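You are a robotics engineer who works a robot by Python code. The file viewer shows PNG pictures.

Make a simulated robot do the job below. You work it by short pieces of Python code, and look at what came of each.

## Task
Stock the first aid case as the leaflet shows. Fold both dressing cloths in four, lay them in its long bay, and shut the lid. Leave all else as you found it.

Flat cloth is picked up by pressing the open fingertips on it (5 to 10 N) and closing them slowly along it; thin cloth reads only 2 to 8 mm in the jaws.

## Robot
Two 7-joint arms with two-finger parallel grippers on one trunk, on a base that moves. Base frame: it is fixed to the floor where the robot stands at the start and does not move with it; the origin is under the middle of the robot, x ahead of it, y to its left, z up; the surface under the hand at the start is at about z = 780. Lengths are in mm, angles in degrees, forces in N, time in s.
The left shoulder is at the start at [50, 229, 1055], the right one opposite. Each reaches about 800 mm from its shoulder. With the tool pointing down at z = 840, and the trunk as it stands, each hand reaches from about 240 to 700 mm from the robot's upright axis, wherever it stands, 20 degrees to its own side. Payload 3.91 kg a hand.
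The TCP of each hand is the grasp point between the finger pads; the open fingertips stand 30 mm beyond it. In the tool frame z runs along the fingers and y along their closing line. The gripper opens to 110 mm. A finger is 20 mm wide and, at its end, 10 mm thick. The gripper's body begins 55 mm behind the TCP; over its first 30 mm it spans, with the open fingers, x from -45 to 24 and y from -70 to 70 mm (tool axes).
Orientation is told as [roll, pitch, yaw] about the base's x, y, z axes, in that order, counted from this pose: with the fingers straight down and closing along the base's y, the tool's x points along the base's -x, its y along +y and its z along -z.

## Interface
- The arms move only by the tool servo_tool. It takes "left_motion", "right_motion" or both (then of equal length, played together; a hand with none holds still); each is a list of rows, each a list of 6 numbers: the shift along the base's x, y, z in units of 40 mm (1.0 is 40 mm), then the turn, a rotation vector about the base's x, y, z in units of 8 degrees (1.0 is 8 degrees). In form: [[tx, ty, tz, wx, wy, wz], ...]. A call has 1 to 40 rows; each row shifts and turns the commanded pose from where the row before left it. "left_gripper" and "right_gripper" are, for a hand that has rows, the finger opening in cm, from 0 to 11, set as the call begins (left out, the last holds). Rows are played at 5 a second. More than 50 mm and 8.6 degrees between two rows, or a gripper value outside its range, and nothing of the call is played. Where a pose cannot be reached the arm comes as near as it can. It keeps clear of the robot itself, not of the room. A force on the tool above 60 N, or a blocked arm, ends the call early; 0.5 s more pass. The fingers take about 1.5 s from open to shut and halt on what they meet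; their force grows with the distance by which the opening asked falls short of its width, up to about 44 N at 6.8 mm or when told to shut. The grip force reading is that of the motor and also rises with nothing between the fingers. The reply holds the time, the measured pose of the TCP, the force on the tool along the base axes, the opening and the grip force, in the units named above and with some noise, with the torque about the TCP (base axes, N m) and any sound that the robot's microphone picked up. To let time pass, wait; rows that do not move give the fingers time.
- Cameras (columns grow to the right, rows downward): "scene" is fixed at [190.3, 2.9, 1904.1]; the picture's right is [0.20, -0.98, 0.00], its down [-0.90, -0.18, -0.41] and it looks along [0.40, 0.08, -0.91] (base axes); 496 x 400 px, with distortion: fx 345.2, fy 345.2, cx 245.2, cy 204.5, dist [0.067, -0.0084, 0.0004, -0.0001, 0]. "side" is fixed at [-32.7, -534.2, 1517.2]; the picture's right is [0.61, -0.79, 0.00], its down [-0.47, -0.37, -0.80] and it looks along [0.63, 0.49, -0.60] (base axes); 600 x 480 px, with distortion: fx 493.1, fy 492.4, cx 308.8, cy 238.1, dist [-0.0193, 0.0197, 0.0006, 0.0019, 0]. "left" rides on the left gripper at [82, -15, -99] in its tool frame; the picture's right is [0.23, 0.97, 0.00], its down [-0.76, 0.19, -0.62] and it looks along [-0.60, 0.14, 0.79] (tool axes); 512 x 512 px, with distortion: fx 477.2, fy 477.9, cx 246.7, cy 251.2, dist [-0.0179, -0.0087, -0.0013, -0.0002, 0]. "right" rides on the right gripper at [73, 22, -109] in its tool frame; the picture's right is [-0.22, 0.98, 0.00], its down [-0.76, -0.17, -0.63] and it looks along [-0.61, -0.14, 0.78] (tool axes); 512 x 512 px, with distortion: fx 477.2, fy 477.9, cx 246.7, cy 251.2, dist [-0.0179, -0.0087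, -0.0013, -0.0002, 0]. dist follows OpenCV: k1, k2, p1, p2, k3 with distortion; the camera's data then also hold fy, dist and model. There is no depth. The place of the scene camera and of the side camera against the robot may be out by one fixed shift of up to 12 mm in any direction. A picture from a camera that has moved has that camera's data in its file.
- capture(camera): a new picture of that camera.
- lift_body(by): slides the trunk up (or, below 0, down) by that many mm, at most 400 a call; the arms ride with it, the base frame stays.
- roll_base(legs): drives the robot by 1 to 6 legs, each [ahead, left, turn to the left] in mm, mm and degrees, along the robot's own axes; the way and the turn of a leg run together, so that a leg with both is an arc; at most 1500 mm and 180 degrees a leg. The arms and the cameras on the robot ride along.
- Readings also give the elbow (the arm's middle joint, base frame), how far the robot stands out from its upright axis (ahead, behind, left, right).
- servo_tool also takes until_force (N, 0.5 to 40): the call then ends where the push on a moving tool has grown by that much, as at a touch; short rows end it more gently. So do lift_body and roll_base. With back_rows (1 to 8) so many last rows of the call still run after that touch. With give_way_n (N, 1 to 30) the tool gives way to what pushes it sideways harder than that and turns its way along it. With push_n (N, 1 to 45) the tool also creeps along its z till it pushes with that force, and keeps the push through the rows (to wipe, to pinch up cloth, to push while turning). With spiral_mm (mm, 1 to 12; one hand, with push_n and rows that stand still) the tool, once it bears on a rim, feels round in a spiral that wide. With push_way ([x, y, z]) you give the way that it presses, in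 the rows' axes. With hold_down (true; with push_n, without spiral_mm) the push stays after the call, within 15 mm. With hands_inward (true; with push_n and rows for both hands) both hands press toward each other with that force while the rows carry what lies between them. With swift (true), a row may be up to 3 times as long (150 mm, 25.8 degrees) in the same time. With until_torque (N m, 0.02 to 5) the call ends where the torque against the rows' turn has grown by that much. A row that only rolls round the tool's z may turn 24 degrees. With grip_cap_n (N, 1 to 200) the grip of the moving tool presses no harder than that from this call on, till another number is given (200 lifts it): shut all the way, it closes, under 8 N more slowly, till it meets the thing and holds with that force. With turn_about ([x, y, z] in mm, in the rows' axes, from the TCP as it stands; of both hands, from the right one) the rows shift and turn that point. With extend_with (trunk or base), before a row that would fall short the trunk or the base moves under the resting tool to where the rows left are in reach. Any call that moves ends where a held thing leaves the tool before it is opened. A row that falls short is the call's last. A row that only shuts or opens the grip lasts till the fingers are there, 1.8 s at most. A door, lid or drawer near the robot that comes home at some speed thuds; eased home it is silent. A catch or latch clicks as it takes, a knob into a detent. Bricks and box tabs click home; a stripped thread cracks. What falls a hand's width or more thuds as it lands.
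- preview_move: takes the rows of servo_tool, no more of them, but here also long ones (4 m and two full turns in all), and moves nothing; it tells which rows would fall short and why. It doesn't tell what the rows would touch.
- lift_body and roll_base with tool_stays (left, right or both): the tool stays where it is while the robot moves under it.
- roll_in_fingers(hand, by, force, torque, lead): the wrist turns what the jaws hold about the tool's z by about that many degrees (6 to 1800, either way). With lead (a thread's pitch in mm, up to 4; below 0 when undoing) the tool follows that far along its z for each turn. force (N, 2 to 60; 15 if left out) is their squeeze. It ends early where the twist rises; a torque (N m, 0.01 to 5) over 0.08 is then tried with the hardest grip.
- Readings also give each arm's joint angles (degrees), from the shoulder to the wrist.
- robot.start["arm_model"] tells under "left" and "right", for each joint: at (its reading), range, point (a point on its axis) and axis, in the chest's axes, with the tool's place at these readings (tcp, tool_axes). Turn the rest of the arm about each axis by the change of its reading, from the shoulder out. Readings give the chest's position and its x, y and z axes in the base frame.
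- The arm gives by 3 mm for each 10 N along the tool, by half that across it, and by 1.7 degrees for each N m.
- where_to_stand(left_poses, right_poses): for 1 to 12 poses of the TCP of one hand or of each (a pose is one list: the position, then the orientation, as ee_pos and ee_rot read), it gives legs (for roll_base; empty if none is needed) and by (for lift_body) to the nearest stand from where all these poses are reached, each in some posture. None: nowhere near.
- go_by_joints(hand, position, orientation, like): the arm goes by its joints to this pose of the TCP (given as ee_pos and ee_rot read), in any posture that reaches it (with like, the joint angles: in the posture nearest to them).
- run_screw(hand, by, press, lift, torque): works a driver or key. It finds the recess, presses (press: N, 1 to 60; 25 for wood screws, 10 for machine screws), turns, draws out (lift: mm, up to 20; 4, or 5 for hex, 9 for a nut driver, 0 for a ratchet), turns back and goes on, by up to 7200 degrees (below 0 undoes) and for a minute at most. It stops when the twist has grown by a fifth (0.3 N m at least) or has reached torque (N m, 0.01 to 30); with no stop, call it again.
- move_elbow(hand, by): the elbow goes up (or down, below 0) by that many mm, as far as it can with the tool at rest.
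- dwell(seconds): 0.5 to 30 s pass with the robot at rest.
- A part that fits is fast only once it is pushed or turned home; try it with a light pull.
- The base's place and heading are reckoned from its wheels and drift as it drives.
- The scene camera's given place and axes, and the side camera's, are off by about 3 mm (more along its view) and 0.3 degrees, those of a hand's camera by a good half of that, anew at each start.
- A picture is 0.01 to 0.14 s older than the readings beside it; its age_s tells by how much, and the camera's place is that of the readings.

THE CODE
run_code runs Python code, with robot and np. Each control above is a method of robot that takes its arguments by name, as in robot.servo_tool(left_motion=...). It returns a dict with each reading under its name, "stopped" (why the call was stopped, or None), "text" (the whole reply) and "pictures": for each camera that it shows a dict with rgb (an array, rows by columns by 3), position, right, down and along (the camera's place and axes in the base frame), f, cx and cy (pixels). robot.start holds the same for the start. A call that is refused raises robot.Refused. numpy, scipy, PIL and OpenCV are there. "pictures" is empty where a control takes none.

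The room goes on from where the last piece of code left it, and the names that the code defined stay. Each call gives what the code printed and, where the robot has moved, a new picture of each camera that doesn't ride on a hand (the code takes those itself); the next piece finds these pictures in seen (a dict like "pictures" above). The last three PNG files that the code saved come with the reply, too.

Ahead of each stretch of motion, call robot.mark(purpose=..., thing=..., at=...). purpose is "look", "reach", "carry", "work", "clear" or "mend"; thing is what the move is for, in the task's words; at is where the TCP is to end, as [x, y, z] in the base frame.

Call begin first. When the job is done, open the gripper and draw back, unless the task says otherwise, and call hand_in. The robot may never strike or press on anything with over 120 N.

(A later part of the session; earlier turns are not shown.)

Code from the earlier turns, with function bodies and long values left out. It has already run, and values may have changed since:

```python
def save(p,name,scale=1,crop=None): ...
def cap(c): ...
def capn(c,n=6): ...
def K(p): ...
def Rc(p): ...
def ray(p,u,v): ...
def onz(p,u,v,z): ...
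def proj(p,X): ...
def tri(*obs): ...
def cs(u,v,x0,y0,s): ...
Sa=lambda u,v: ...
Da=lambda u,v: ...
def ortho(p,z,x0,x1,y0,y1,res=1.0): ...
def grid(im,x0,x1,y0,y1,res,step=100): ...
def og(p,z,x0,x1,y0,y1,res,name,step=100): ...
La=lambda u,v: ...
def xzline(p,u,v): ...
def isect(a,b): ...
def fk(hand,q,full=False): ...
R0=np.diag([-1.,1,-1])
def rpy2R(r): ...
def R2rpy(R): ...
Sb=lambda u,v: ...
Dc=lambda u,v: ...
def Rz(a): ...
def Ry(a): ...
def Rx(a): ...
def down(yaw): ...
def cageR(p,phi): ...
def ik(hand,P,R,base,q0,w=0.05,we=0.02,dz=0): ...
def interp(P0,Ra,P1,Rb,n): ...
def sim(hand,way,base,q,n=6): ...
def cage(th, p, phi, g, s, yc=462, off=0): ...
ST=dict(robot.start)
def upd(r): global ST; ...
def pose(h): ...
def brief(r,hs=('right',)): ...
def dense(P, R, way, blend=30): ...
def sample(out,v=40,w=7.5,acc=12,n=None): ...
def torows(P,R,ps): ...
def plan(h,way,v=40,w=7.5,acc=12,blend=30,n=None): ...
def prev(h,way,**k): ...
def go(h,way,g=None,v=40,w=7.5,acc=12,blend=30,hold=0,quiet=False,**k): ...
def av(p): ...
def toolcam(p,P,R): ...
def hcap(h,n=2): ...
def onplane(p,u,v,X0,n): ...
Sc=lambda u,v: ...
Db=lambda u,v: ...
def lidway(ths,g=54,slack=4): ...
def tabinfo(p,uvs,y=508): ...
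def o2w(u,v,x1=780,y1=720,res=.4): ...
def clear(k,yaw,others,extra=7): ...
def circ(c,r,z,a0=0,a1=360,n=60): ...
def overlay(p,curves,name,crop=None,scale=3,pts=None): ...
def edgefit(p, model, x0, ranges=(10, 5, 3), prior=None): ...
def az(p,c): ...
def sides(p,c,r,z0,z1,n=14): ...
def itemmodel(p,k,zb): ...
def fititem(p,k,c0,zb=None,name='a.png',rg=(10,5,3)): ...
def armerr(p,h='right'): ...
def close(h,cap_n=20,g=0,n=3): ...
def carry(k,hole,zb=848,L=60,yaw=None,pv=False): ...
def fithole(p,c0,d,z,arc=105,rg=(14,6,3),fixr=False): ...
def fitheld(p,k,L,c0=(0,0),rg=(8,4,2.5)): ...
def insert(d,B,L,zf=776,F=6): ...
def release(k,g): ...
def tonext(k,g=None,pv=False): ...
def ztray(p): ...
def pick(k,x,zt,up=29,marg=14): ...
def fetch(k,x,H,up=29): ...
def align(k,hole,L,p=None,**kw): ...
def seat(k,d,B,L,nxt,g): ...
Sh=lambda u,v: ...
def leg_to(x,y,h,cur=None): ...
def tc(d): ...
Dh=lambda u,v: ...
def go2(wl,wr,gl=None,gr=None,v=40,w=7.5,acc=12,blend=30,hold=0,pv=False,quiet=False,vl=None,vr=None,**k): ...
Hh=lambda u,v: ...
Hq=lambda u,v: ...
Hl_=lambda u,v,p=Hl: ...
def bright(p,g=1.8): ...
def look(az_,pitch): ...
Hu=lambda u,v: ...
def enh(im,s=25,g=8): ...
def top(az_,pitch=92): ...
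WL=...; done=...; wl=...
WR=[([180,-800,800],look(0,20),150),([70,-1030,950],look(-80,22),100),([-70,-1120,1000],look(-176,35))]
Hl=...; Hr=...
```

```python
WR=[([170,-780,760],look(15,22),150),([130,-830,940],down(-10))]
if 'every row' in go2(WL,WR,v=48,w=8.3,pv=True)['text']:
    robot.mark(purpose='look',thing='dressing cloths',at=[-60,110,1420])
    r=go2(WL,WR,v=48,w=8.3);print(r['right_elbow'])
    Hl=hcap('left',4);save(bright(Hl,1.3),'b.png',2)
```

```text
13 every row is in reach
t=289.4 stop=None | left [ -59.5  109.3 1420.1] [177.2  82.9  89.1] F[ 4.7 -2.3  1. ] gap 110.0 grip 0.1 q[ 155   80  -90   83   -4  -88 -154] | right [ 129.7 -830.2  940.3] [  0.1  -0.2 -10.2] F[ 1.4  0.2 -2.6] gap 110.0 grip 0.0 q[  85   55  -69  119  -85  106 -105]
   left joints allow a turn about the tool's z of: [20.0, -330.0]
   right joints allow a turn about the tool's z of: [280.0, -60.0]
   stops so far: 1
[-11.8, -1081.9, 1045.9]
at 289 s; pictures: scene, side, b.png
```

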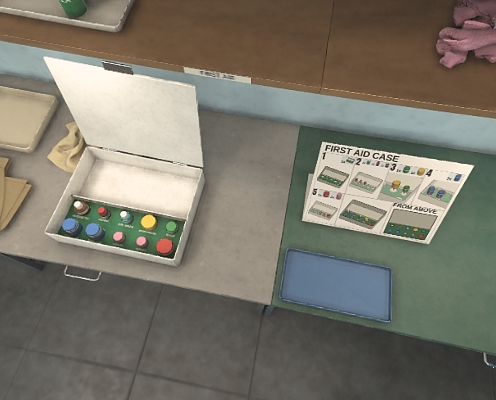

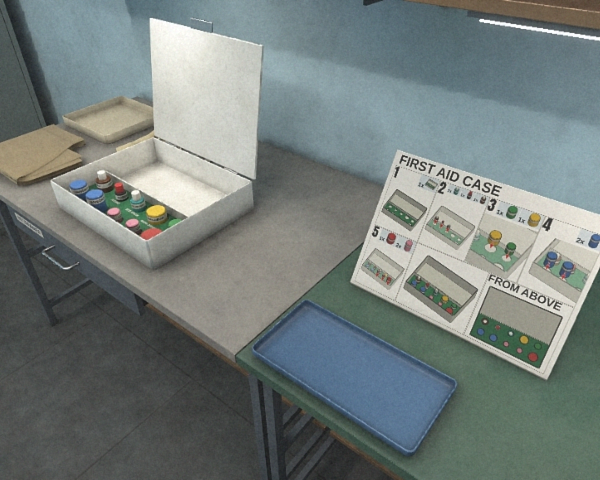

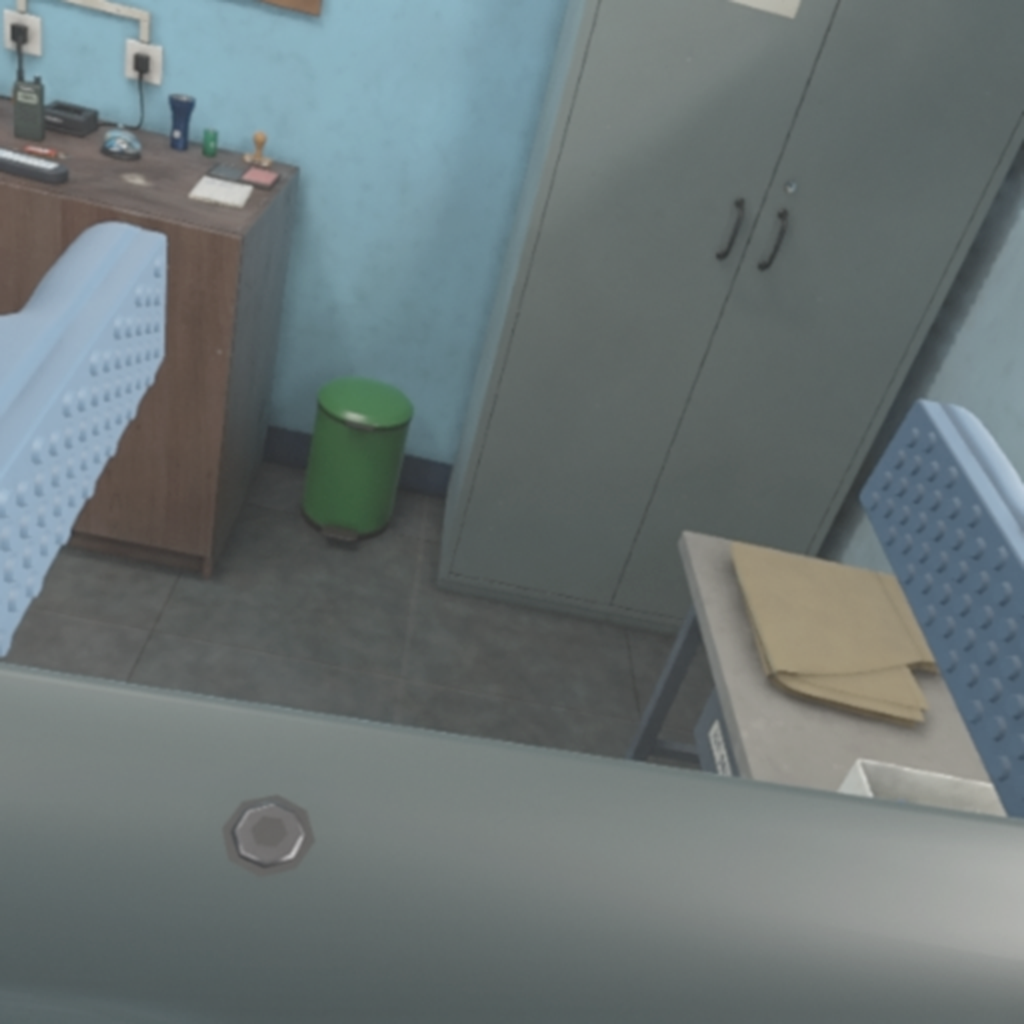

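```python
HW3=Hl
opts=[('left',[([-330,50,1400],top(150,95),100),([-520,-120,1380],top(205,92))]),
('left',[([-250,100,1300],Rz(140)@Ry(-70)@R0@Rz(90),100),([-450,0,1250],Rz(200)@Ry(-60)@R0)]),
('left',[([-250,100,1300],Rz(140)@Ry(-70)@R0@Rz(-90),100),([-450,0,1250],Rz(200)@Ry(-60)@R0)]),
('right',[([100,-950,960],look(-90,10),100),([60,-1050,980],look(-178,22))]),
('right',[([100,-950,900],look(-90,15),100),([0,-1100,880],look(-176,35))]),
('right',[([100,-950,850],look(-90,15),100),([-100,-1130,820],look(-176,45))])]
for h,way in opts: prev(h,way,v=48,w=8.3)
```

```text
18 left hand would fall short: row 9, 10, 11, 12, 13, 14, 15, 17 (row 9: joint 1, 7 at its end (1 is at the shoulder); short by 26.0 mm and 5.0 degrees; another posture of the arm reaches the last pose; with extend_with the robot looks for a place from which the rows are in reach)
32 every row is in reach
26 left hand would fall short: row 5, 6, 7, 8, 9, 10, 11, 12, 13, 14, 15, 16, 17, 18, 19, 20, 21, 22, 23, 24, 25 (row 5: joint 1, 7 at its end (1 is at the shoulder); short by 10.0 mm and 4.0 degrees; another posture of the arm reaches the last pose; with extend_with the robot looks for a place from which the rows are in reach)
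25 every row is in reach
25 right hand would fall short: row 22, 23, 24 (row 22: joint 3, 6 at its end (1 is at the shoulder); short by 9.0 mm and 4.0 degrees; another posture of the arm reaches the last pose; with extend_with the robot looks for a place from which the rows are in reach)
25 every row is in reach
at 289 s; pictures: scene, side
```

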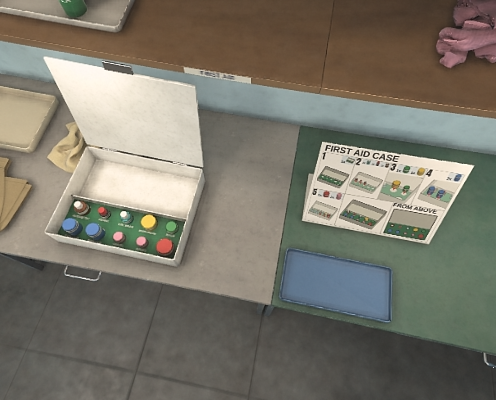

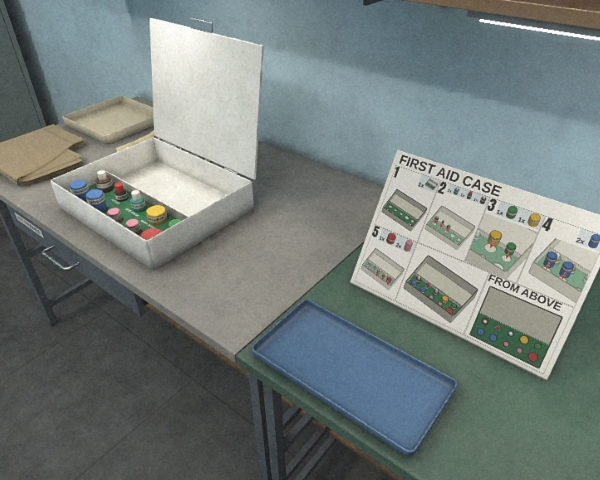

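```python
for way in ([([-250,100,1300],Rz(140)@Ry(-65)@R0@Rz(90),100),([-450,0,1230],look(206,48))],opts[1][1]):
    if 'every row' in prev('left',way,v=48,w=8.3)['text']:
        robot.mark(purpose='look',thing='dressing cloths',at=way[-1][0])
        go('left',way,v=48,w=8.3);break
Hl=hcap('left',4);save(np.rot90(bright(Hl,1.2),2).copy(),'a.png',2);HB3=Hl
```

```text
34 every row is in reach
t=296.9 stop=None | left [-449.1    0.5 1230.4] [   0.2  -48.2 -154.2] F[-6.1  3.7 -3.4] gap 110.0 grip 0.1 q[ 144   72   -8   59 -124 -105   41]
   left joints allow a turn about the tool's z of: [230.0, -130.0]
   stops so far: 1
at 297 s; pictures: scene, side, a.png
```

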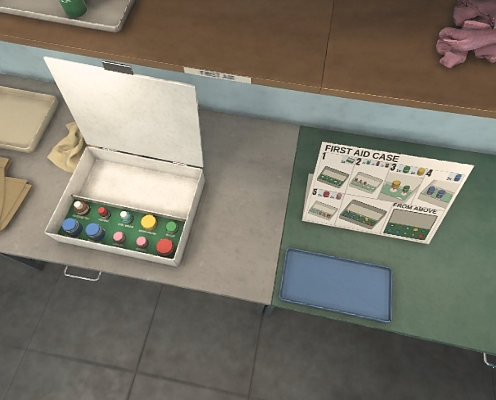

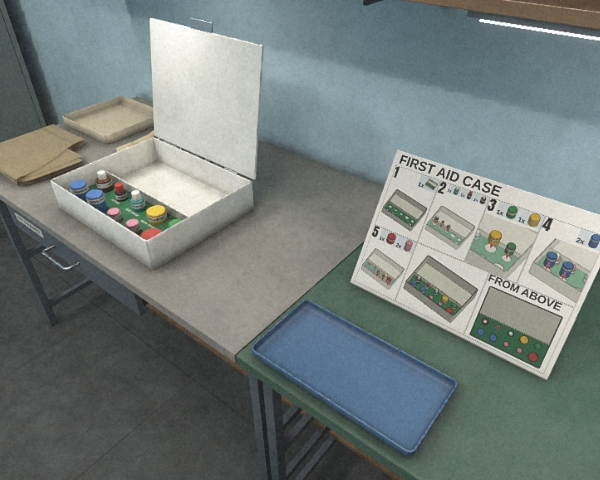

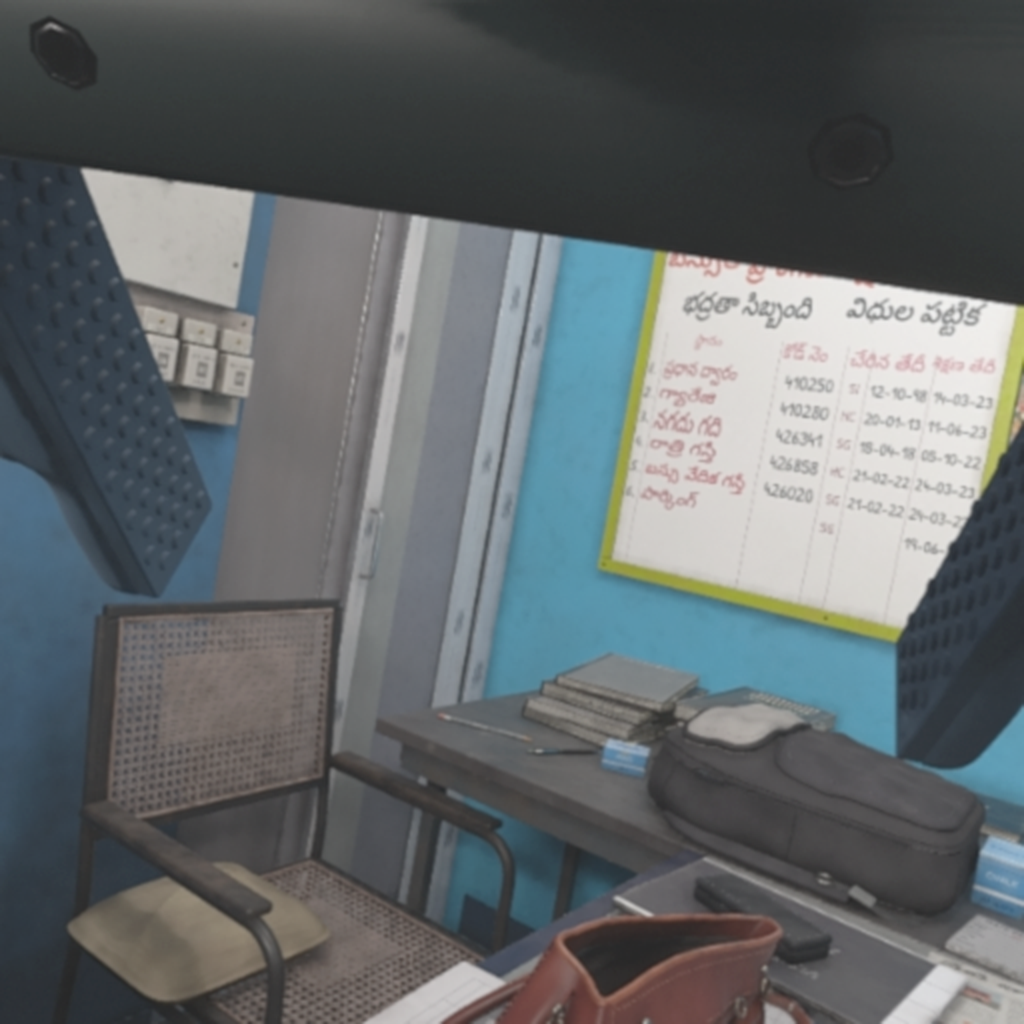

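```python
way=[([-170,130,1150],look(130,42),120),([130,-30,1020],look(65,30),120),([170,-370,980],down(0))]
if 'every row' in prev('left',way,v=49,w=8.4)['text']:
    robot.mark(purpose='reach',thing='dressing cloths',at=[170,-370,980])
    r=go('left',way,v=49,w=8.4);print(r['left_elbow'],r['stands out'])
```

```text
30 left hand would fall short: row 25, 26, 27, 28, 29, 30 (row 25: joint 2, 6 at its end (1 is at the shoulder); short by 31.0 mm and 6.0 degrees; another posture of the arm reaches the last pose; with extend_with the robot looks for a place from which the rows are in reach)
at 297 s; pictures: scene, side
```

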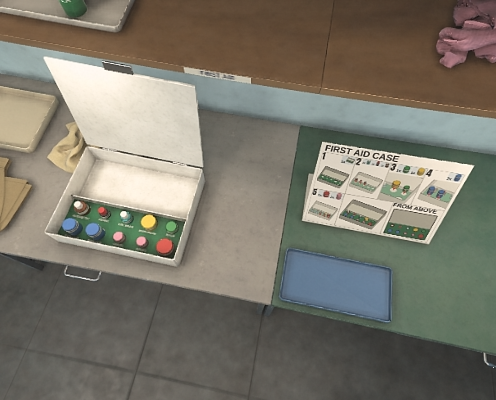

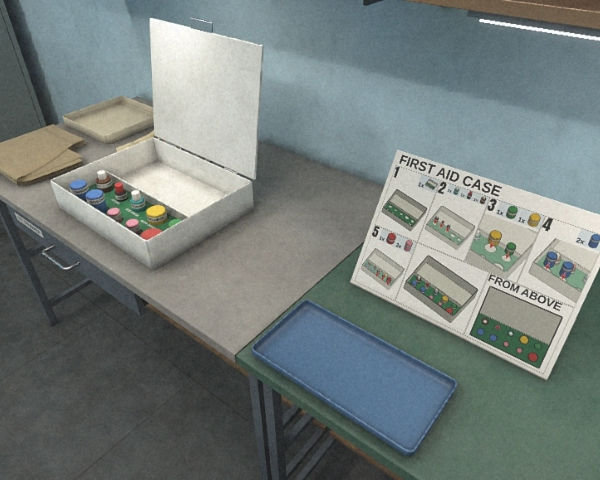

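```python
robot.mark(purpose='reach',thing='dressing cloths',at=[150,-300,970])
try:
    r=upd(robot.go_by_joints(hand='left',position=[150,-300,970],orientation=[0,0,0],like=[88,55,-72,108,92,-105,60]));brief(r,('left',));print(r['left_elbow'],r['stands out'])
except robot.Refused as e: print('refused',e)
```

```text
t=303.4 stop=None | left [ 150.3 -300.5  970. ] [0.1 0.1 0.1] F[-0.8  1.2 -1.4] gap 110.0 grip 0.1 q[  92   64  -73  109   98 -108   46]
   stops so far: 1
[-62.9, -111.1, 1067.1] [460.0, 300.0, 570.0, 540.0]
at 303 s; pictures: scene, side
```

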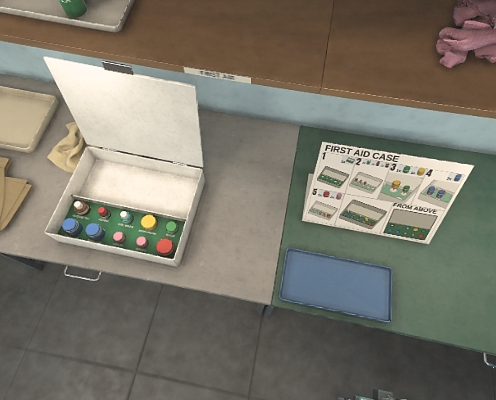

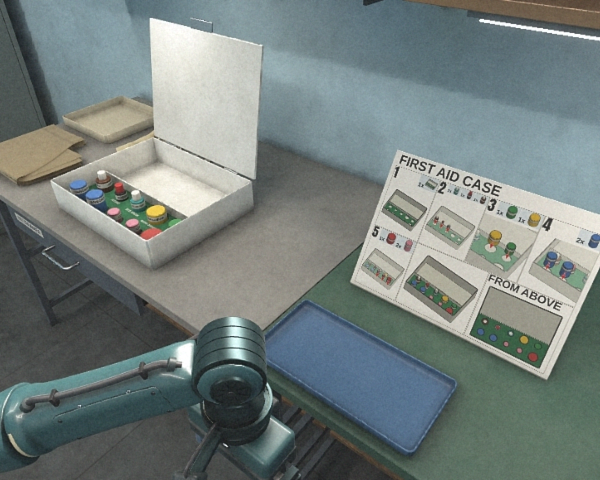

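```python
robot.mark(purpose='reach',thing='dressing cloths',at=[480,794,970])
cur=[ST['chest position'][0],ST['chest position'][1],ST['robot x, y, heading'][2]]
legs=[leg_to(-50,-330,0,cur),leg_to(-20,260,0,[-50,-330,0]),leg_to(70,480,0,[-20,260,0])]
r=upd(robot.roll_base(legs=legs));brief(r,('left','right'));print(r['robot x, y, heading'],r['chest position'])
Hl=hcap('left',4);Hr=hcap('right',4);save(np.hstack([np.rot90(Hl['rgb'],2),np.rot90(Hr['rgb'],2)]),'a.png',1.7)
```

```text
t=313.9 stop=None | left [493.8 777.1 970.4] [ 0.1  0.1 -0.8] F[-1.   1.6 -1.4] gap 110.0 grip 0.1 q[  93   65  -73  109   98 -108   46] | right [465.2 247.4 940.1] [  0.1  -0.2 -11.1] F[ 1.5 -0.4 -2.3] gap 110.0 grip 0.1 q[  86   55  -70  119  -84  105 -105]
   stops so far: 1
[77.6, 470.4, -0.5] [78.9, 470.3, 1054.2]
at 314 s; pictures: scene, side, a.png
```

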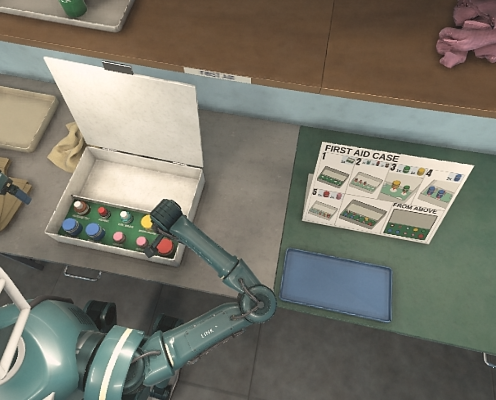

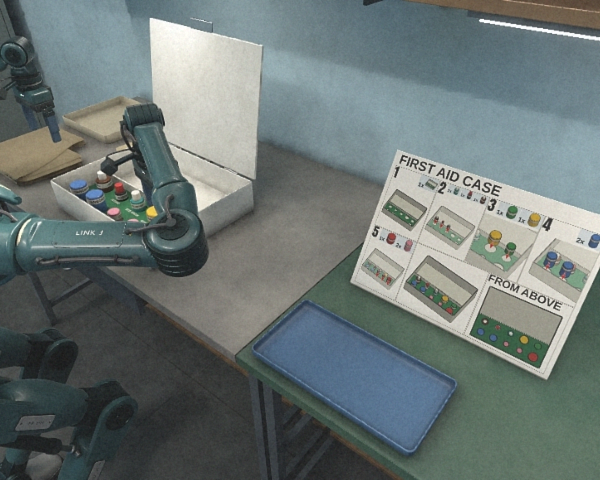

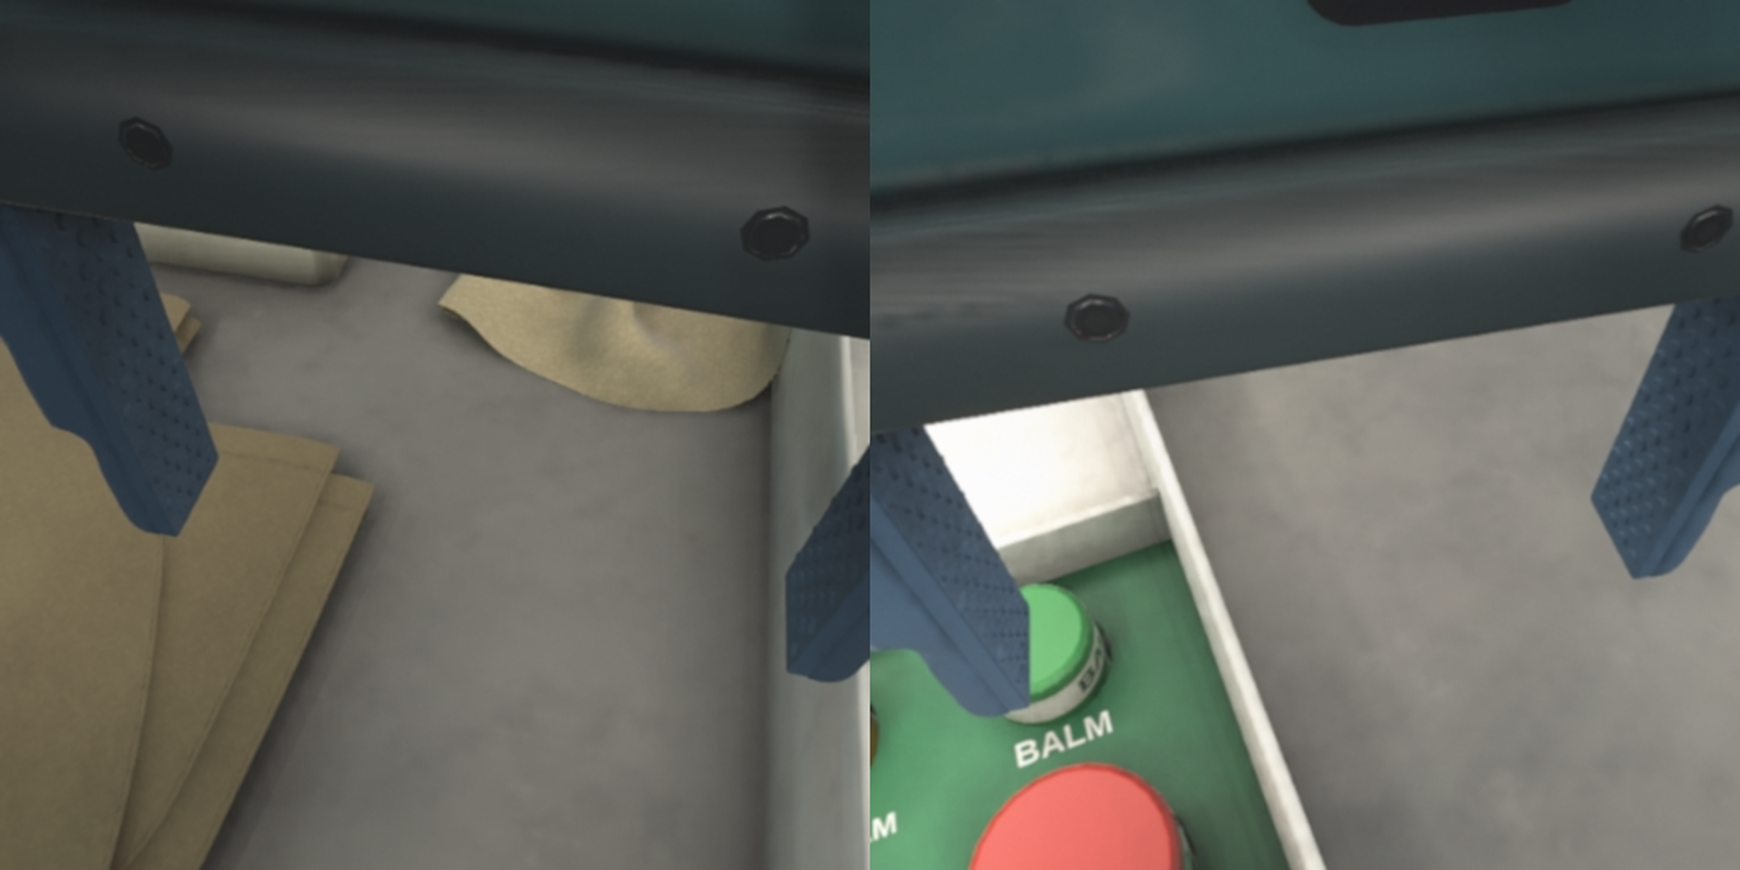

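```python
wl=[([680,800,900],look(0,22))];wr=[([700,60,960],look(-45,32))]
if 'every row' in go2(wl,wr,v=40,pv=True)['text']:
    robot.mark(purpose='reach',thing='yellow cloth',at=[680,800,900])
    go2(wl,wr,v=40)
    Hl=hcap('left',6);Hr=hcap('right',4);save(np.rot90(Hl['rgb'],2).copy(),'a.png',2.4);save(np.rot90(bright(Hr,1.3),2).copy(),'b.png',1.6)
```

```text
11 every row is in reach
t=316.6 stop=None | left [679.9 800.4 900.2] [  0.1 -22.    0.1] F[-2.4  2.2 -2. ] gap 110.0 grip 0.2 q[ 85  52 -78  81  75 -78  30] | right [700.6  60.3 959.9] [ -0.3 -31.8 -44.6] F[ 0.7 -0.3 -1.6] gap 110.0 grip 0.0 q[  92   46  -81   71 -122   89 -114]
   left joints allow a turn about the tool's z of: [200.0, -140.0]
   right joints allow a turn about the tool's z of: [300.0, -60.0]
   stops so far: 1
at 317 s; pictures: scene, side, a.png, b.png
```

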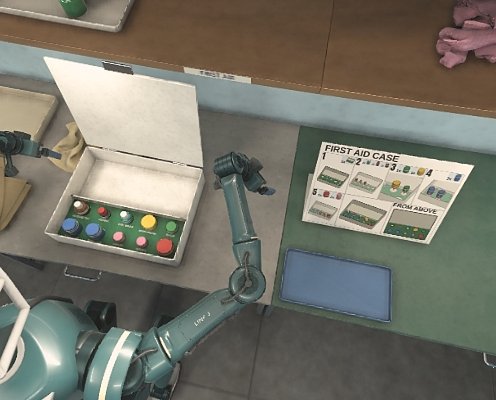

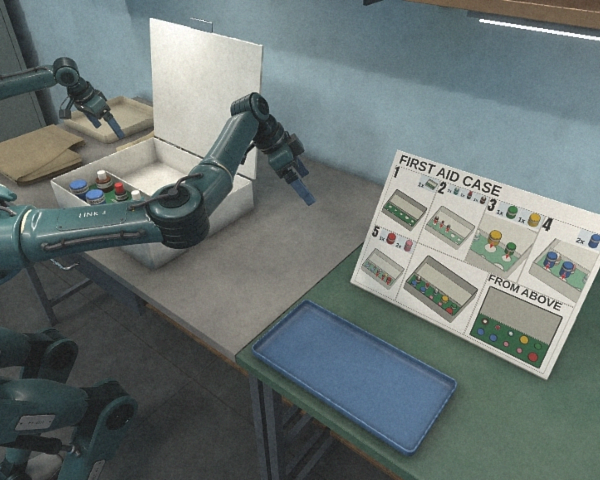

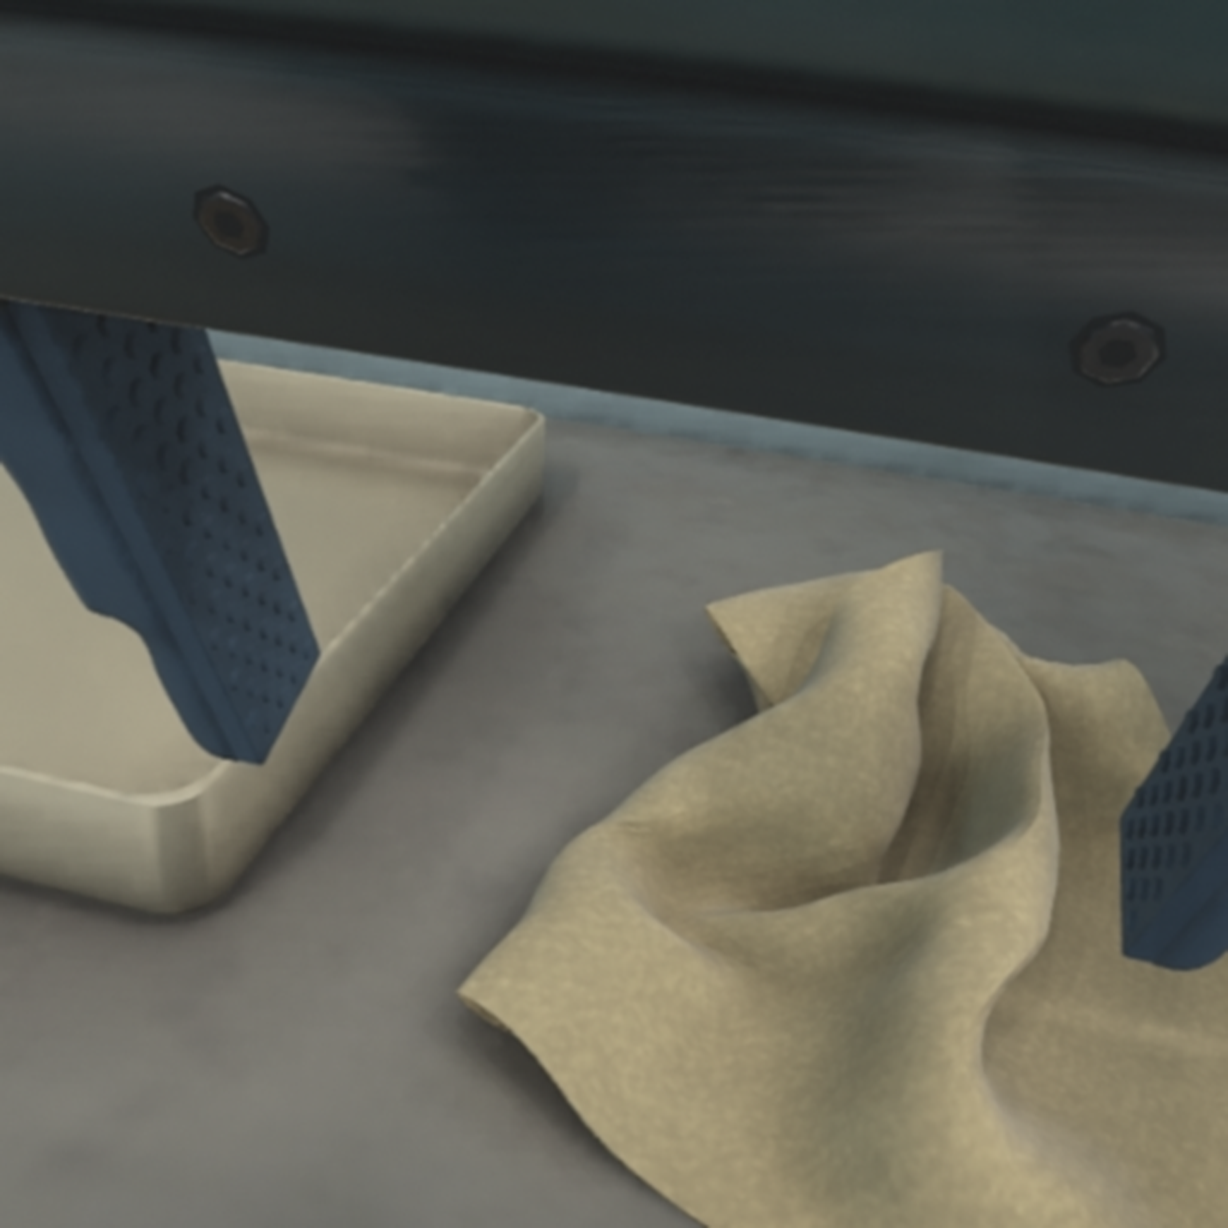

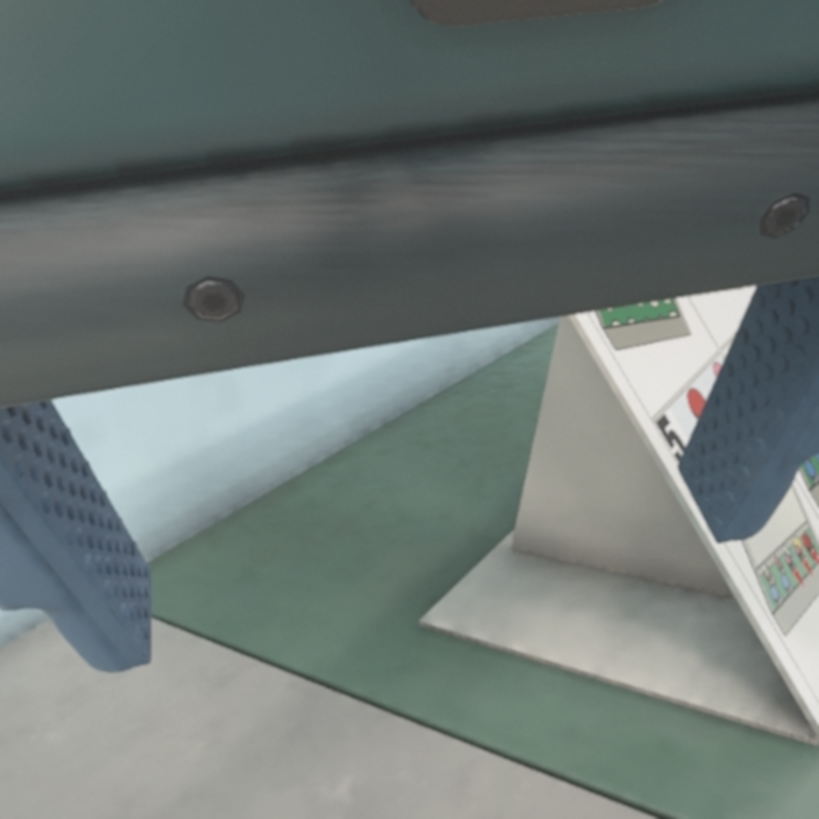

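```python
HY=Hl
Hy=lambda u,v:(HY,511-cs(u,v,0,0,2.4)[0],511-cs(u,v,0,0,2.4)[1])
for uv,z in [((460,993),782),((930,900),805),((1000,1000),795),((940,552),830),((170,910),775)]: print(uv,onz(*Hy(*uv),z))
print(toolcam(HY,HY['P'],HY['R'])[0])
T=onz(*Hy(900,930),800);Rr=look(0,12)
robot.mark(purpose='reach',thing='yellow cloth',at=(np.r_[T[:2],780]-30*Rr[:,2]).tolist())
go('left',[(np.r_[T[:2],838]-30*Rr[:,2],Rr)],g=36,v=20,acc=8)
A0=hcap('left',3)
r=upd(robot.servo_tool(left_motion=[[0,0,-4/40,0,0,0]]*14,until_force=2.5));brief(r,('left',))
A1=hcap('left',3);print('tip z',(A1['P']+30*A1['R'][:,2]))
save(np.hstack([np.rot90(A0['rgb'],2),np.rot90(A1['rgb'],2)]),'a.png',1.7)
```

```text
(460, 993) [726.3 844.1 782. ]
(930, 900) [757.9 755.3 805. ]
(1000, 1000) [745.  739.4 795. ]
(940, 552) [872.  758.2 830. ]
(170, 910) [735.  914.9 775. ]
[ 75.3 -11.1 -99.6]
t=318.3 stop=None | left [746.7 760.6 866.9] [ -0.3 -11.9   0. ] F[-1.7  1.9 -1.5] gap 36.1 grip 0.0 q[ 86  28 -79  44  78 -82  16]
   left joints allow a turn about the tool's z of: [180.0, -160.0]
   stops so far: 1
t=321.9 stop=stopped in row 14 (left hand): the force on the tool changed by as much as was asked; the commanded pose now lies on the row's line, as far along as the tool got | left [746.6 760.4 812.5] [ -0.3 -12.    0.1] F[-0.2  0.   0.8] gap 36.1 grip 0.1 q[ 80  27 -79  43  76 -77  16]
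   left joints allow a turn about the tool's z of: [180.0, -160.0]
   stops so far: 1
   stopped in row 14 (left hand): the force on the tool changed by as much as was asked; the commanded pose now lies on the row's line, as far along as the tool got
tip z [752.8 760.3 783.2]
at 322 s; pictures: scene, side, a.png
```

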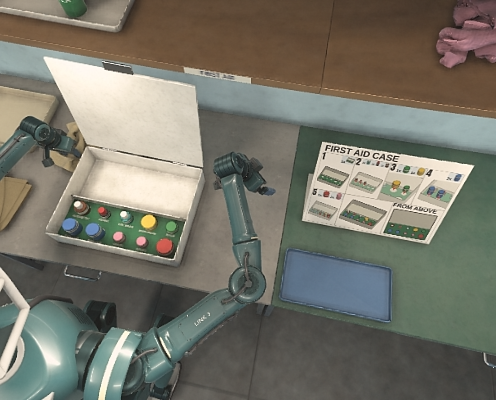

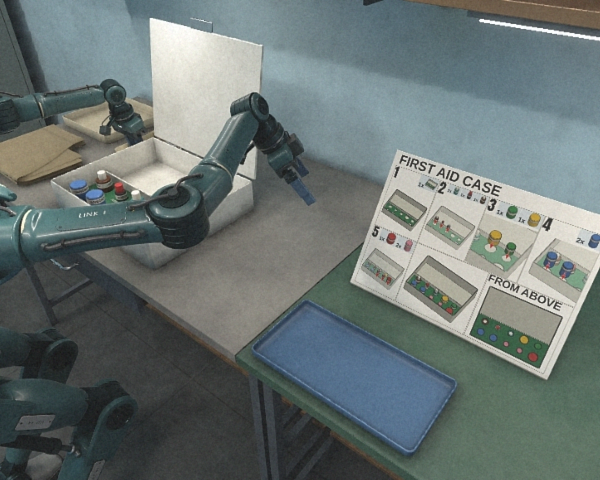

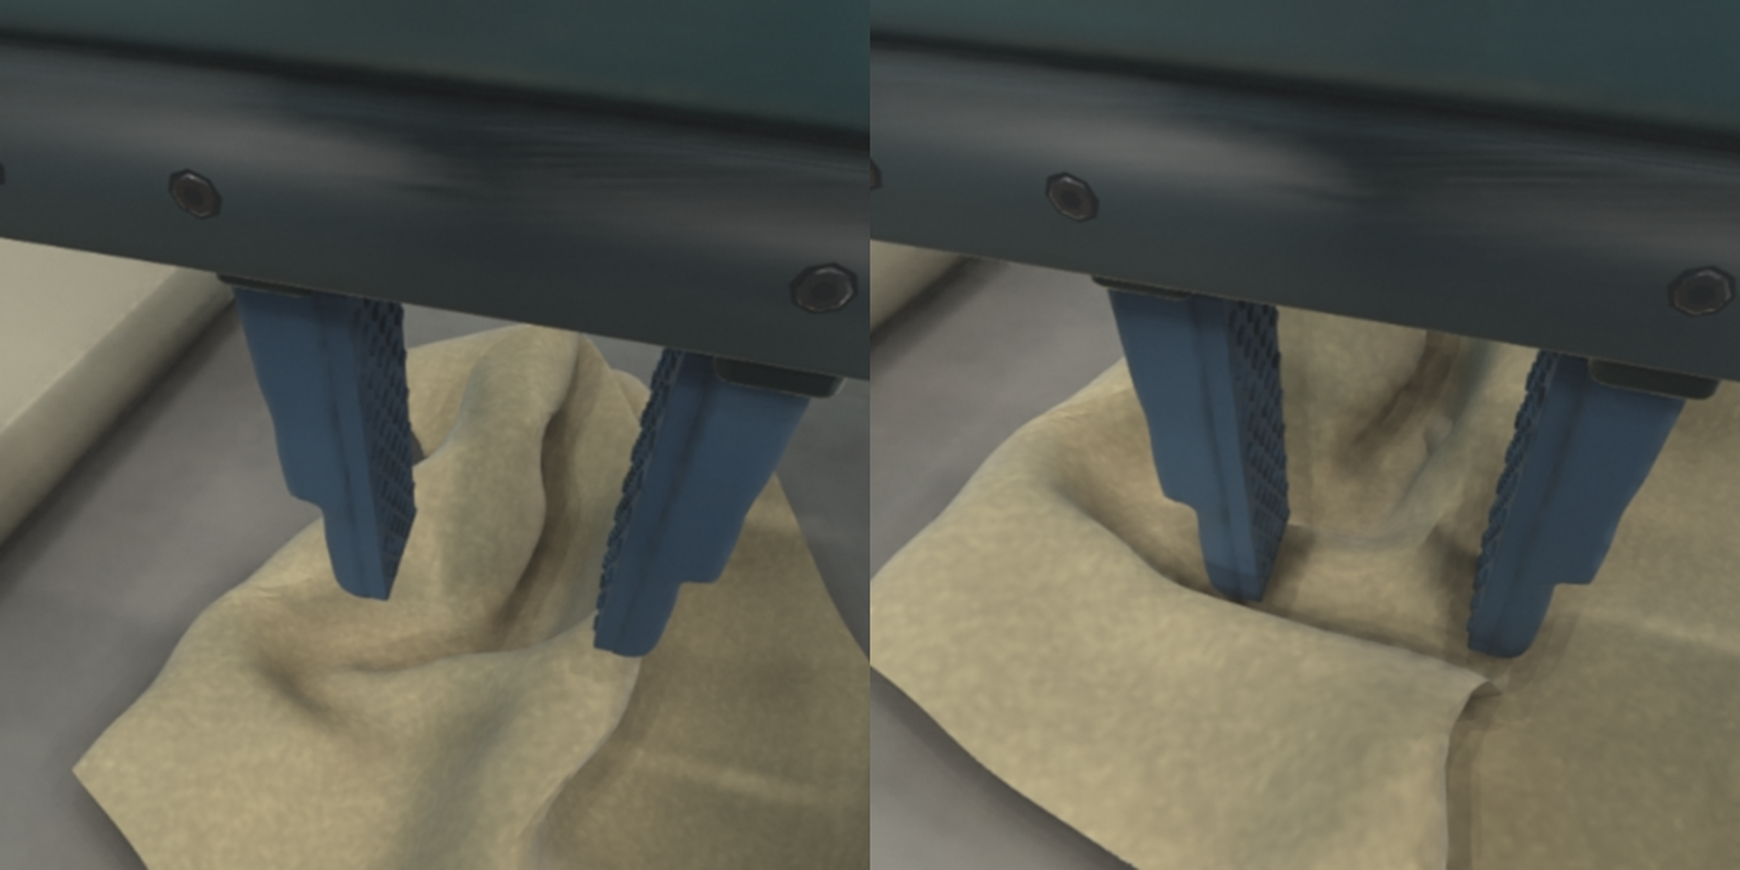

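```python
P,R=pose('left');Rr=look(0,12)
robot.mark(purpose='reach',thing='yellow dressing cloth',at=[722,828,808])
way=[(P+[0,0,42],Rr,25),([718,828,848],Rr)]
prev('left',way+[([722,828,805],Rr)])
go('left',way,v=26,acc=9)
A2=hcap('left',3);save(np.rot90(A2['rgb'],2).copy(),'a.png',2)
def rp(p,u,v,s=2): return (p,511-cs(u,v,0,0,s)[0],511-cs(u,v,0,0,s)[1])
print(tri(Hy(460,993),rp(A0,73,770,1.7)))
```

```text
7 every row is in reach
t=324.0 stop=None | left [717.8 827.7 847.2] [  0.3 -12.   -0.1] F[ 0.  -0.3 -0.5] gap 36.1 grip 0.1 q[ 81  39 -76  54  76 -81  14]
   left joints allow a turn about the tool's z of: [180.0, -160.0]
   stops so far: 1
(array([719.3, 840.7, 789. ]), [1.3, 1.3])
at 324 s; pictures: scene, side, a.png
```

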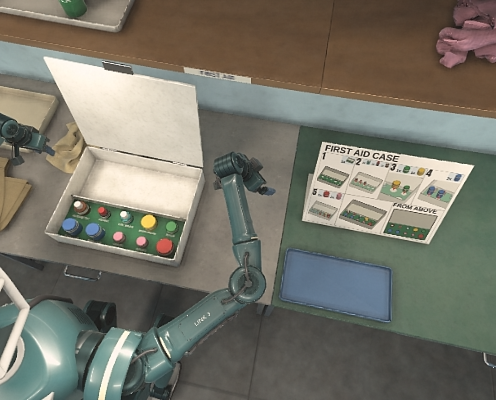

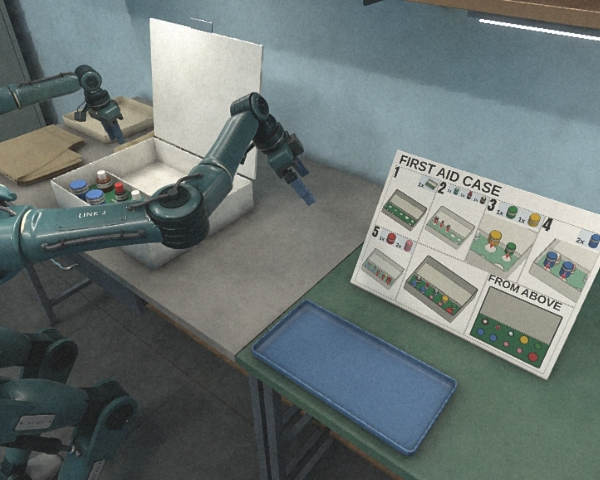

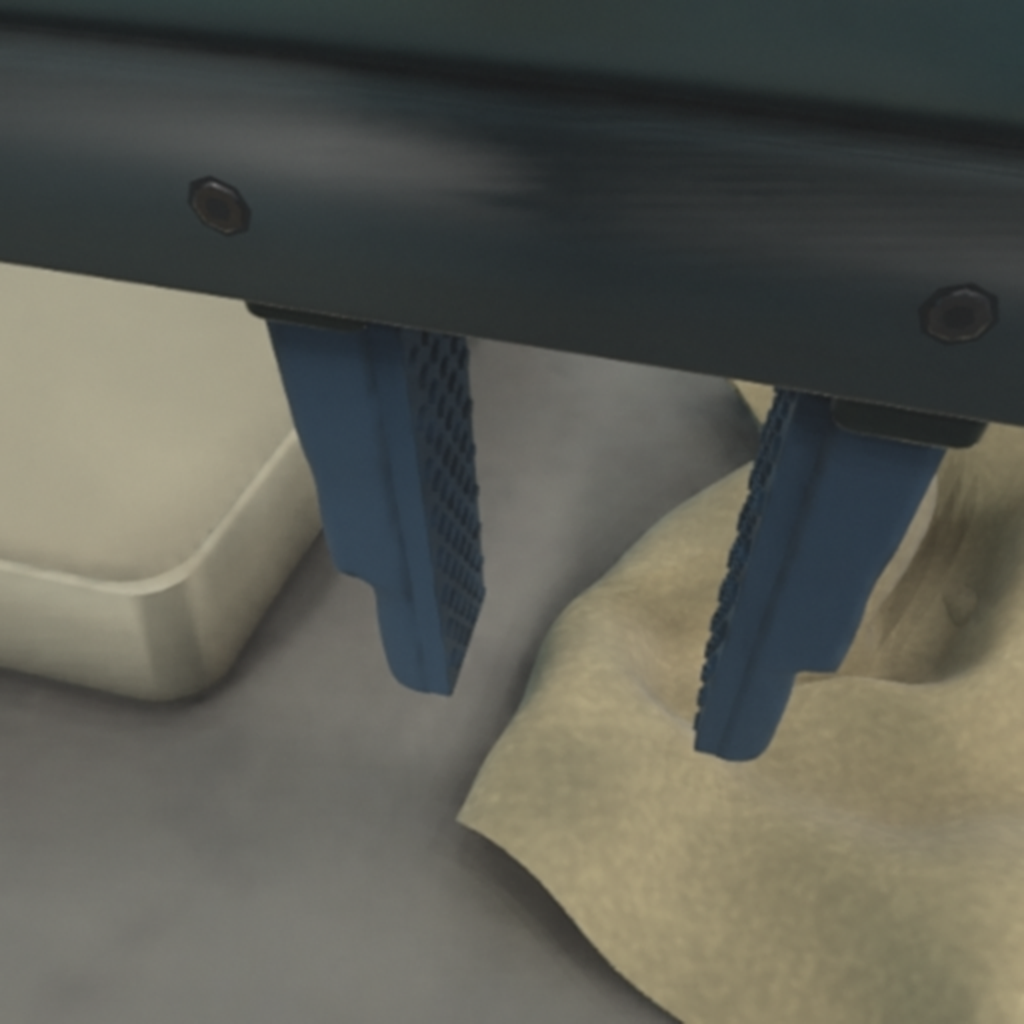

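```python
S=capn('scene',4); D=capn('side',4)
save(S,'s.png',2); save(D,'d.png',2)
A=hcap('left',3)
save(np.rot90(A['rgb'],2).copy(),'a.png',2)
print(pose('left'))
import inspect
```

```text
(array([717.8, 827.7, 847.2]), array([[-1. ,  0. ,  0.2],
       [ 0. ,  1. ,  0. ],
       [-0.2,  0. , -1. ]]))
at 324 s; pictures: s.png, d.png, a.png
```

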